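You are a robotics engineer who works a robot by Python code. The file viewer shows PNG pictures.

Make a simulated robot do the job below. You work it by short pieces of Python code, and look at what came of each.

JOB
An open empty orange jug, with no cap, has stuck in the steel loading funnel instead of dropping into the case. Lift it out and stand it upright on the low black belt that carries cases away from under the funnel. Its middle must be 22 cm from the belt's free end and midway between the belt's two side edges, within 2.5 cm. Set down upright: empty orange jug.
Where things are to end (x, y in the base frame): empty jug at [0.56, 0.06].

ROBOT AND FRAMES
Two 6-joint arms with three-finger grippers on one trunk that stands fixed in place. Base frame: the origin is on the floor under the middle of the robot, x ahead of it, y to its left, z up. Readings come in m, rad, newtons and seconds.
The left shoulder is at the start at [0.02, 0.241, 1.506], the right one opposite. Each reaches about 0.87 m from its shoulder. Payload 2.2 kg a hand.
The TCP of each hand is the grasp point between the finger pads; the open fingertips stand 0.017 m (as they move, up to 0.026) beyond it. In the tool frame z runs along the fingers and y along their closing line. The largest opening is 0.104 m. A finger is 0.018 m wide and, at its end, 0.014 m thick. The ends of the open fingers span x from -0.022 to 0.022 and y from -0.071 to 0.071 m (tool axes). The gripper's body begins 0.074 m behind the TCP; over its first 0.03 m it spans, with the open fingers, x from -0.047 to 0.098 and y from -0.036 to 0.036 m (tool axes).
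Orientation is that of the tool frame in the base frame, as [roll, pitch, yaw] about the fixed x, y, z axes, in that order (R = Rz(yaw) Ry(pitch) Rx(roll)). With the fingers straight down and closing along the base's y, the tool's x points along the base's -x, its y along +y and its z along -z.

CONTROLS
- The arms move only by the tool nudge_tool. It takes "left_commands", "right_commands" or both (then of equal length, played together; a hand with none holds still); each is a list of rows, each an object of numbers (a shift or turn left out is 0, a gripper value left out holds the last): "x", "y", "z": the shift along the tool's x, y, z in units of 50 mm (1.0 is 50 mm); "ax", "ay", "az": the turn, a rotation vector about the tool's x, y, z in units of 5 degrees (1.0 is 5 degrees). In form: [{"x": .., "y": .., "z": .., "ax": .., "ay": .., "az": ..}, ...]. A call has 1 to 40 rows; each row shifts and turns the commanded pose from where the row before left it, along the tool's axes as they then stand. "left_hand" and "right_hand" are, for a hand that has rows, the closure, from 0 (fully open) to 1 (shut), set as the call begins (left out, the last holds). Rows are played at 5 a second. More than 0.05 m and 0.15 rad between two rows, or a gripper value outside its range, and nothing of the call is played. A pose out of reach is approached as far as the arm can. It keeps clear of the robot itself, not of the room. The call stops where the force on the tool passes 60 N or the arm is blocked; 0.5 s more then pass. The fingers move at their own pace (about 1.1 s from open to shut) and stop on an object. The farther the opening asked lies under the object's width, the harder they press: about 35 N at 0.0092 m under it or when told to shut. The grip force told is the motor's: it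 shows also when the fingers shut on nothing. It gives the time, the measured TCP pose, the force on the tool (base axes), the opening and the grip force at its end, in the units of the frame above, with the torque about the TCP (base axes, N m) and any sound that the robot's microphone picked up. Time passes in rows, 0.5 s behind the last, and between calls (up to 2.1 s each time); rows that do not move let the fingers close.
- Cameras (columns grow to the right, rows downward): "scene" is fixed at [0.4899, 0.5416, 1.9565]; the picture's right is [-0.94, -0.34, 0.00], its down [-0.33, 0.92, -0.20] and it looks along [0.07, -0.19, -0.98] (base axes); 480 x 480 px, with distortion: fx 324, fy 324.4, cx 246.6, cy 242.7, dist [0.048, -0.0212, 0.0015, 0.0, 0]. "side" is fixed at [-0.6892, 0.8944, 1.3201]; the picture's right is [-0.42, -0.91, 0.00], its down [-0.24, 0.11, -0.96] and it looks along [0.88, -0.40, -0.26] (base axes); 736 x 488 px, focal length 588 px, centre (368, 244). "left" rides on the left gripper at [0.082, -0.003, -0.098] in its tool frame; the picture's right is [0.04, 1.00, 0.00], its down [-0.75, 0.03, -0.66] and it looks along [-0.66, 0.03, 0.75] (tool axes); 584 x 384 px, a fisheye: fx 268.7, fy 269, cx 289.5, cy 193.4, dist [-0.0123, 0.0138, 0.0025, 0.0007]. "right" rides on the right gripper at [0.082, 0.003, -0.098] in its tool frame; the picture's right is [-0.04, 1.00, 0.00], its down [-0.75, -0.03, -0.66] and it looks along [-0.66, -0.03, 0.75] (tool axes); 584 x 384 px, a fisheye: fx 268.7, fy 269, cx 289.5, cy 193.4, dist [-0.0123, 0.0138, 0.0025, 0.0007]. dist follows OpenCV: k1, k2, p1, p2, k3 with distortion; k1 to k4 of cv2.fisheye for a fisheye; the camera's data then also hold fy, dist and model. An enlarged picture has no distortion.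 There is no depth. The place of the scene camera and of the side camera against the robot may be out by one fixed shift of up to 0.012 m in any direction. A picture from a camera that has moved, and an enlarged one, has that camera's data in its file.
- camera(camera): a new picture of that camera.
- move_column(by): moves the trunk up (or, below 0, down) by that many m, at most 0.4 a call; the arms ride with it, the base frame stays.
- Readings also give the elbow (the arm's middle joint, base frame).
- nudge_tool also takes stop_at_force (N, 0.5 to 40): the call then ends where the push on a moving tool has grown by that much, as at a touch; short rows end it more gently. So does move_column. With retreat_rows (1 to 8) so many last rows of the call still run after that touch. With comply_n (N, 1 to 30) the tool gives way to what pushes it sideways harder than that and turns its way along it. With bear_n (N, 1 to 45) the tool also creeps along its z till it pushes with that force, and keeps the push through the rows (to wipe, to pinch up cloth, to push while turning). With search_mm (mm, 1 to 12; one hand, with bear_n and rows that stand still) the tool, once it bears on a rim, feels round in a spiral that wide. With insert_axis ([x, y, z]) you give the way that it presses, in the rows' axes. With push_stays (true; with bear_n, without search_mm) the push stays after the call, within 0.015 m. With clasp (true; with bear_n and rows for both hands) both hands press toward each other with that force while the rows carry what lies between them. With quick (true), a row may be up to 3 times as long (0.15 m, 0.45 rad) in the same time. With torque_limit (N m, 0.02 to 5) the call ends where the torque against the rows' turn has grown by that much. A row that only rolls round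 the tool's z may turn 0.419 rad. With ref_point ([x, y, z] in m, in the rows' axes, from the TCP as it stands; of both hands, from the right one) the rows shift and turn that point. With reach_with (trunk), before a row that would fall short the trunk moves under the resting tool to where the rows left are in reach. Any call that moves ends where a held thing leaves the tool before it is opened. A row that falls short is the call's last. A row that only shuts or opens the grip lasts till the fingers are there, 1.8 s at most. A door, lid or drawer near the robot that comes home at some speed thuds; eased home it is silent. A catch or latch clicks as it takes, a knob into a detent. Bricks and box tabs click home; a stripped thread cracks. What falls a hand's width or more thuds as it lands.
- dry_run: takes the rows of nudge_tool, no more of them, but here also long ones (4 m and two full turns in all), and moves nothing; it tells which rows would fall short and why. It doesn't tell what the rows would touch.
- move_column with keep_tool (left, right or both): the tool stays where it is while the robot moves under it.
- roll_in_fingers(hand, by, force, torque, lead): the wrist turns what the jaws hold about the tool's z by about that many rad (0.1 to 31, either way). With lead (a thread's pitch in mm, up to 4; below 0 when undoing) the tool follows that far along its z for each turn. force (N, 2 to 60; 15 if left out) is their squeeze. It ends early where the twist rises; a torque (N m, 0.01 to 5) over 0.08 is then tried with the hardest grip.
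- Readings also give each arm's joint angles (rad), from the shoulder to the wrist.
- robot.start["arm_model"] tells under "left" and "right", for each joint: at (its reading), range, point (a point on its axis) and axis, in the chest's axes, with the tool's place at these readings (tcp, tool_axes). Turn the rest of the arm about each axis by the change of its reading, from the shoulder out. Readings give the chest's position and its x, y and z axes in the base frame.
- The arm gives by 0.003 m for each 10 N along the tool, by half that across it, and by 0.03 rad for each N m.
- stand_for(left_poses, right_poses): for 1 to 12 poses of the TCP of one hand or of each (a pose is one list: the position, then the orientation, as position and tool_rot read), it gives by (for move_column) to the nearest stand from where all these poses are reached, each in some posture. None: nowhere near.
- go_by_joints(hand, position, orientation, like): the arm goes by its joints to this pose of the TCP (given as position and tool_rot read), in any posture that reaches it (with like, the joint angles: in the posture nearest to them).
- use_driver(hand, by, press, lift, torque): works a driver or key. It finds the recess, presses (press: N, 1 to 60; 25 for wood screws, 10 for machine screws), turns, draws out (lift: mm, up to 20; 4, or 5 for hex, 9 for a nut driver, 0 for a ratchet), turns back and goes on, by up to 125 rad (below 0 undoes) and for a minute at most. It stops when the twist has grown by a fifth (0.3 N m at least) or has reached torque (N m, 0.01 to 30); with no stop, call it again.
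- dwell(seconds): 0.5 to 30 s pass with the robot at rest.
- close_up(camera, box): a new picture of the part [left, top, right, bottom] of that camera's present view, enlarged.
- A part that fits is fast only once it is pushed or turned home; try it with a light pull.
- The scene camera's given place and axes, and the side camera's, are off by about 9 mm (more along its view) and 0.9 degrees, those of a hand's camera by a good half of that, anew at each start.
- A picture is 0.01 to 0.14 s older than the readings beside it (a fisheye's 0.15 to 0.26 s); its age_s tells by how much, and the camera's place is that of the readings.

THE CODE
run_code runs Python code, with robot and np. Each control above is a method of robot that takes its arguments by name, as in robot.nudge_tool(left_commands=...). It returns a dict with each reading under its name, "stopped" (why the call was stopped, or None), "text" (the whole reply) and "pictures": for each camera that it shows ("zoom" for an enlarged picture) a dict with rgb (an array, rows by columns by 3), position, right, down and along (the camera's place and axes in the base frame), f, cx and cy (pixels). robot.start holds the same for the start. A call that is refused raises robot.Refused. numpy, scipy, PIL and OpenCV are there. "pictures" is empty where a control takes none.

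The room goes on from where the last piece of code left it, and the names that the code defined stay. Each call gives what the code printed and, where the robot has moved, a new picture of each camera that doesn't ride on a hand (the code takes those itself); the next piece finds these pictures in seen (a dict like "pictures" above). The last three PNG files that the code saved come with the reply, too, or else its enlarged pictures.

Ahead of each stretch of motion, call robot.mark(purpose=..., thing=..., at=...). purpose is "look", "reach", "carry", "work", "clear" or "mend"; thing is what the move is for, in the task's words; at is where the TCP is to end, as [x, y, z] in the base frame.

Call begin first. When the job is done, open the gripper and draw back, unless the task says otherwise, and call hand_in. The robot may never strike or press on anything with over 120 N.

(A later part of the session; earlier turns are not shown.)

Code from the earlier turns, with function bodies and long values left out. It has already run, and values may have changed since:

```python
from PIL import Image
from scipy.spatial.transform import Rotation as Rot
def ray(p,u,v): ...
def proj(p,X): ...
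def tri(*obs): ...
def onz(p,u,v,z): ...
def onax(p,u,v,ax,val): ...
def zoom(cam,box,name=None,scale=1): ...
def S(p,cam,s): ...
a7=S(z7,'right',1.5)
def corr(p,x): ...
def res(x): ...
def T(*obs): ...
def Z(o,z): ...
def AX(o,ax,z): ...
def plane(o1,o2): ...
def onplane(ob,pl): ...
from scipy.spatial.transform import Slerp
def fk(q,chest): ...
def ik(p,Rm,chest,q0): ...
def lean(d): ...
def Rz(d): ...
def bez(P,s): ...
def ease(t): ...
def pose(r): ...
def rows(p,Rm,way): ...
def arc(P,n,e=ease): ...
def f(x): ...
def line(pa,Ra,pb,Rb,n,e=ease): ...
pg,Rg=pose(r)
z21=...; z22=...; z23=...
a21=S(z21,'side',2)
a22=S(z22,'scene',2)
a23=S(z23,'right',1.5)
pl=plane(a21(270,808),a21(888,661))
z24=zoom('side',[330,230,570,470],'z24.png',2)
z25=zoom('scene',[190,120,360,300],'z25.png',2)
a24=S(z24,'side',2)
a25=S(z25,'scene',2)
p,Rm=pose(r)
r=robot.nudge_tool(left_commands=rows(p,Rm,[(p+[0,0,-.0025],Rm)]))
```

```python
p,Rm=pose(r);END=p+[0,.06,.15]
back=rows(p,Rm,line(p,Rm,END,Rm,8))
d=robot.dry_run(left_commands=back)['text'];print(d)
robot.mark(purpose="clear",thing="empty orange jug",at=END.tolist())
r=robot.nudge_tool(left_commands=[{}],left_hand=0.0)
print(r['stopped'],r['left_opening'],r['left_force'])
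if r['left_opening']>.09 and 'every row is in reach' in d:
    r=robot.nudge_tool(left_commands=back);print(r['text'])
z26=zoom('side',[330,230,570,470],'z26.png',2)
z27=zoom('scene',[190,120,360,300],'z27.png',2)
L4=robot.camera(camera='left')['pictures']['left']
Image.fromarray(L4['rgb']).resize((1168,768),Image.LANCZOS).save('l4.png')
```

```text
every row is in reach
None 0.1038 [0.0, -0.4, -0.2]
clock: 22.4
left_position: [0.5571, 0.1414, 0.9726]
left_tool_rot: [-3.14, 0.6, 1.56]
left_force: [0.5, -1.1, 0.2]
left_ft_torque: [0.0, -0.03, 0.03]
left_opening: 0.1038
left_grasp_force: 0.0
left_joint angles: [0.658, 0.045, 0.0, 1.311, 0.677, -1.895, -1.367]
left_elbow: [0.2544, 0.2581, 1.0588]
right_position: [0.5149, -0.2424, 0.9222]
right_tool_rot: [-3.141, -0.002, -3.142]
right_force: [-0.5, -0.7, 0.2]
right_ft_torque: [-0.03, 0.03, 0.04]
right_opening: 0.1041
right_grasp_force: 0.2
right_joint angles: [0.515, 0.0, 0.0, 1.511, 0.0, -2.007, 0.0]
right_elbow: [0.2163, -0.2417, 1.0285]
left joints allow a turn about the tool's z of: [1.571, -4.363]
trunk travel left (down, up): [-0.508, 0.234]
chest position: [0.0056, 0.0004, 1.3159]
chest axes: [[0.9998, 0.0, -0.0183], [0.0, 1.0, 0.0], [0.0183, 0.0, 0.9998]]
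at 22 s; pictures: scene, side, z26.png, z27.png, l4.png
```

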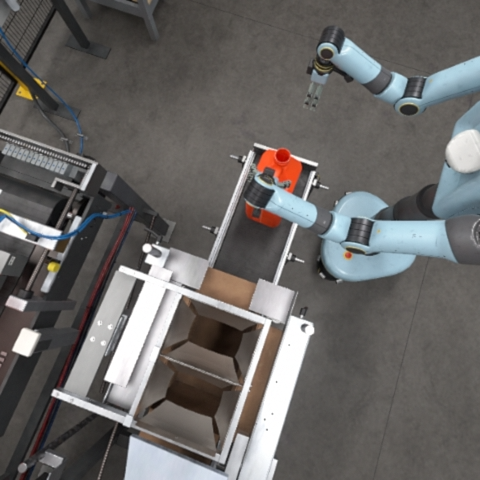

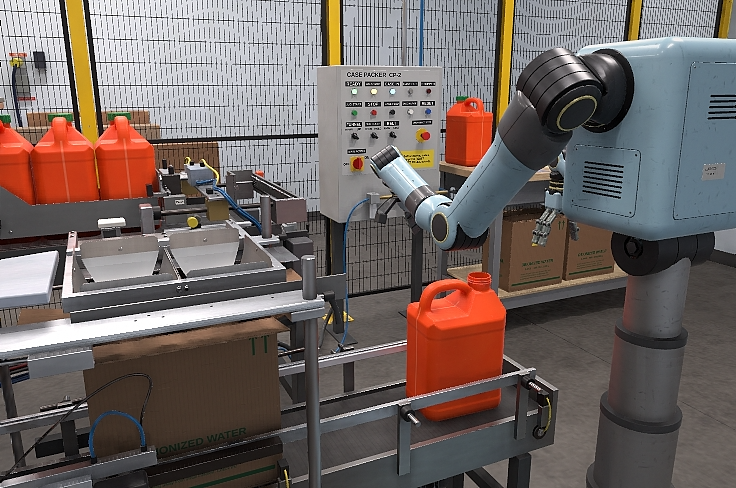

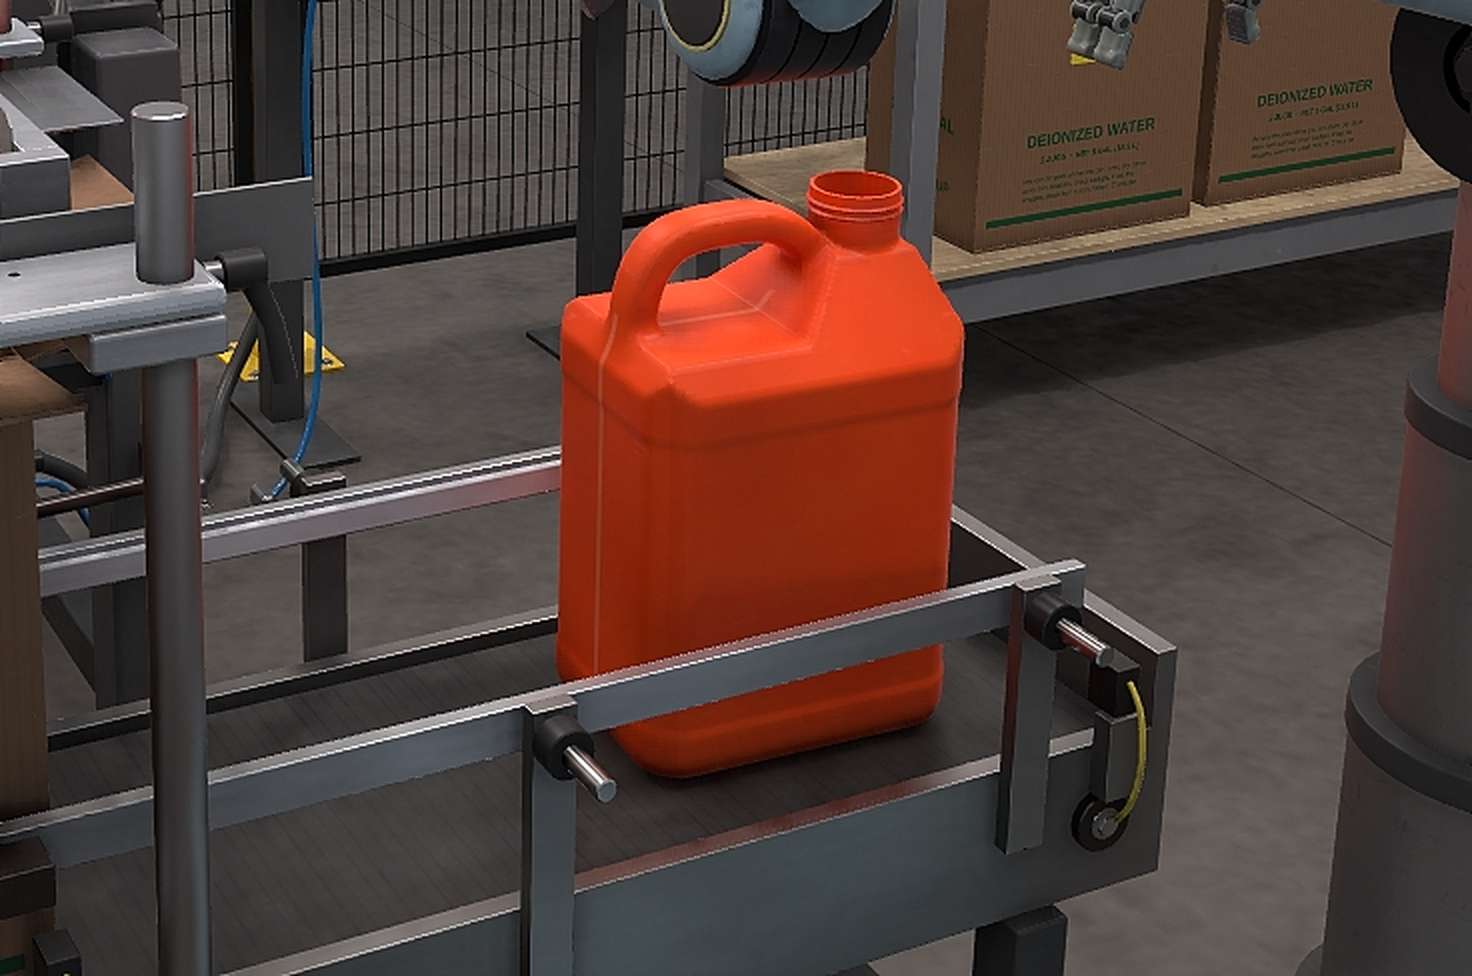

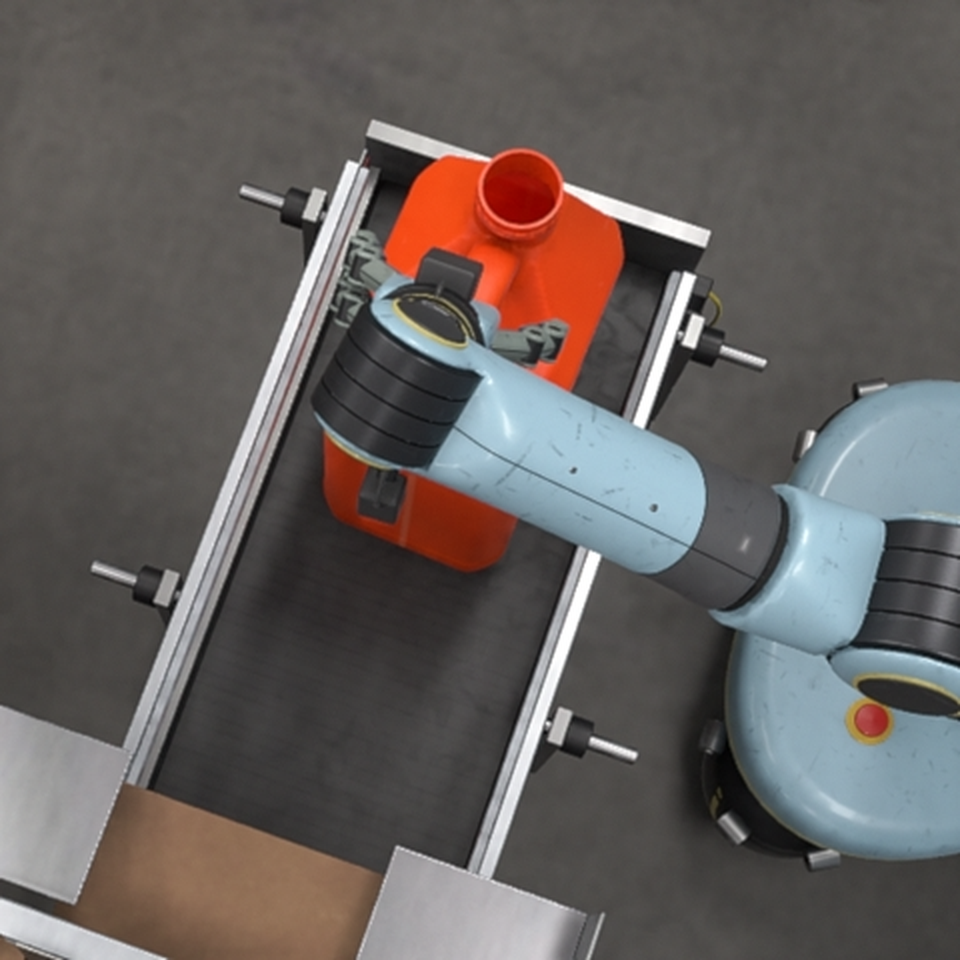

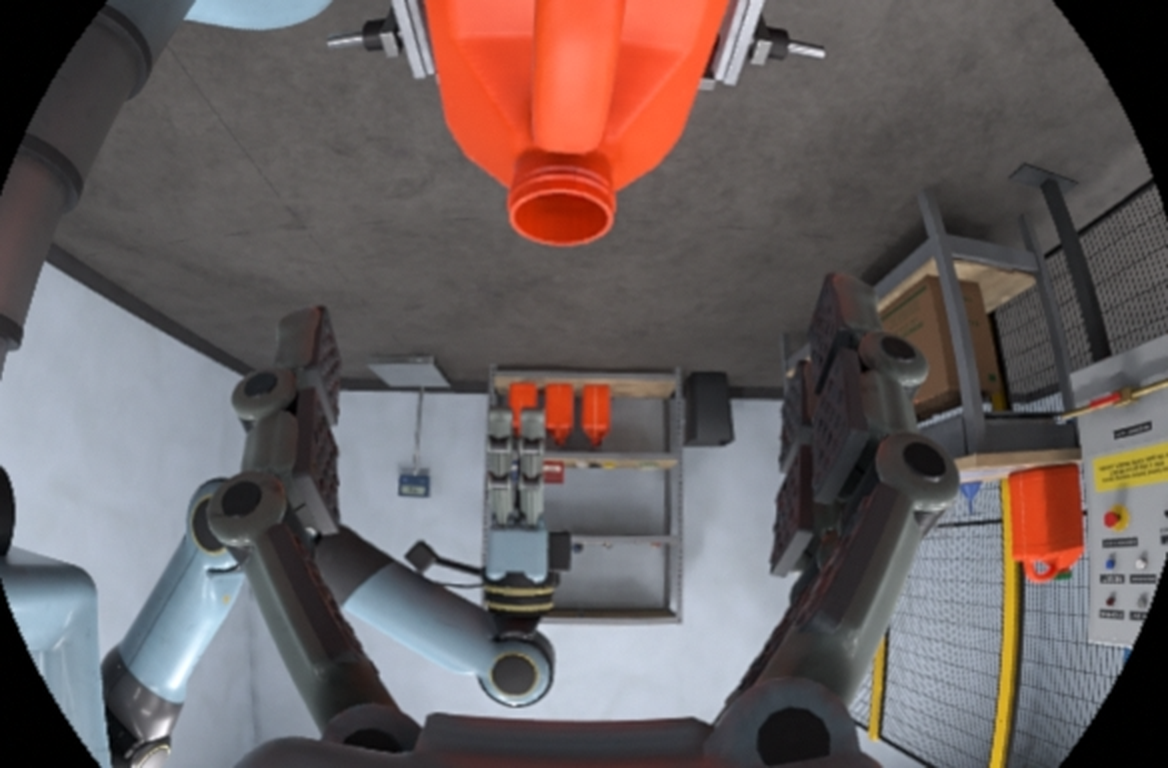

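```python
a26=S(z26,'side',2);a27=S(z27,'scene',2)
nk=T(a26(856,184),a27(520,189))[0];print('neck',nk)
print('neck by hand cam',onz(L4,280.5,108,nk[2]),'pins',onz(L4,164,20.5,.595),onz(L4,412,25.5,.595))
rear=AX(a26(601,400),0,.549);print('rear seam',rear)
print('middle',nk[0],nk[1]+.065,'from end plate',nk[1]+.065+.161,'belt mid x',(.3936+.7104)/2)
z28=zoom('side',[318,60,445,180],'z28.png',1.5)
```

```text
neck [ 0.5473 -0.0116  0.8352]
neck by hand cam [ 0.5466 -0.0047  0.8352] pins [ 0.3136 -0.0452  0.595 ] [ 0.7835 -0.0401  0.595 ]
rear seam [0.549  0.1778 0.7154]
middle 0.5473 0.0534 from end plate 0.2144 belt mid x 0.552
at 22 s; pictures: z28.png
```

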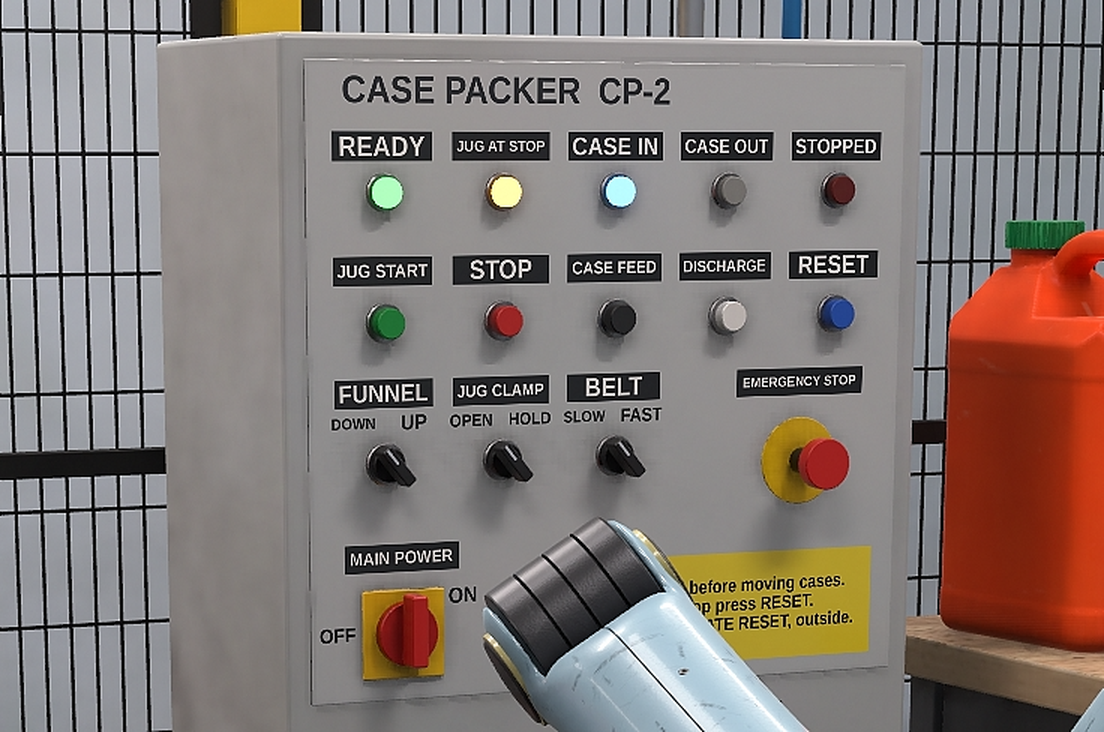

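Request:
hand_in()

```text
Handed in.
```

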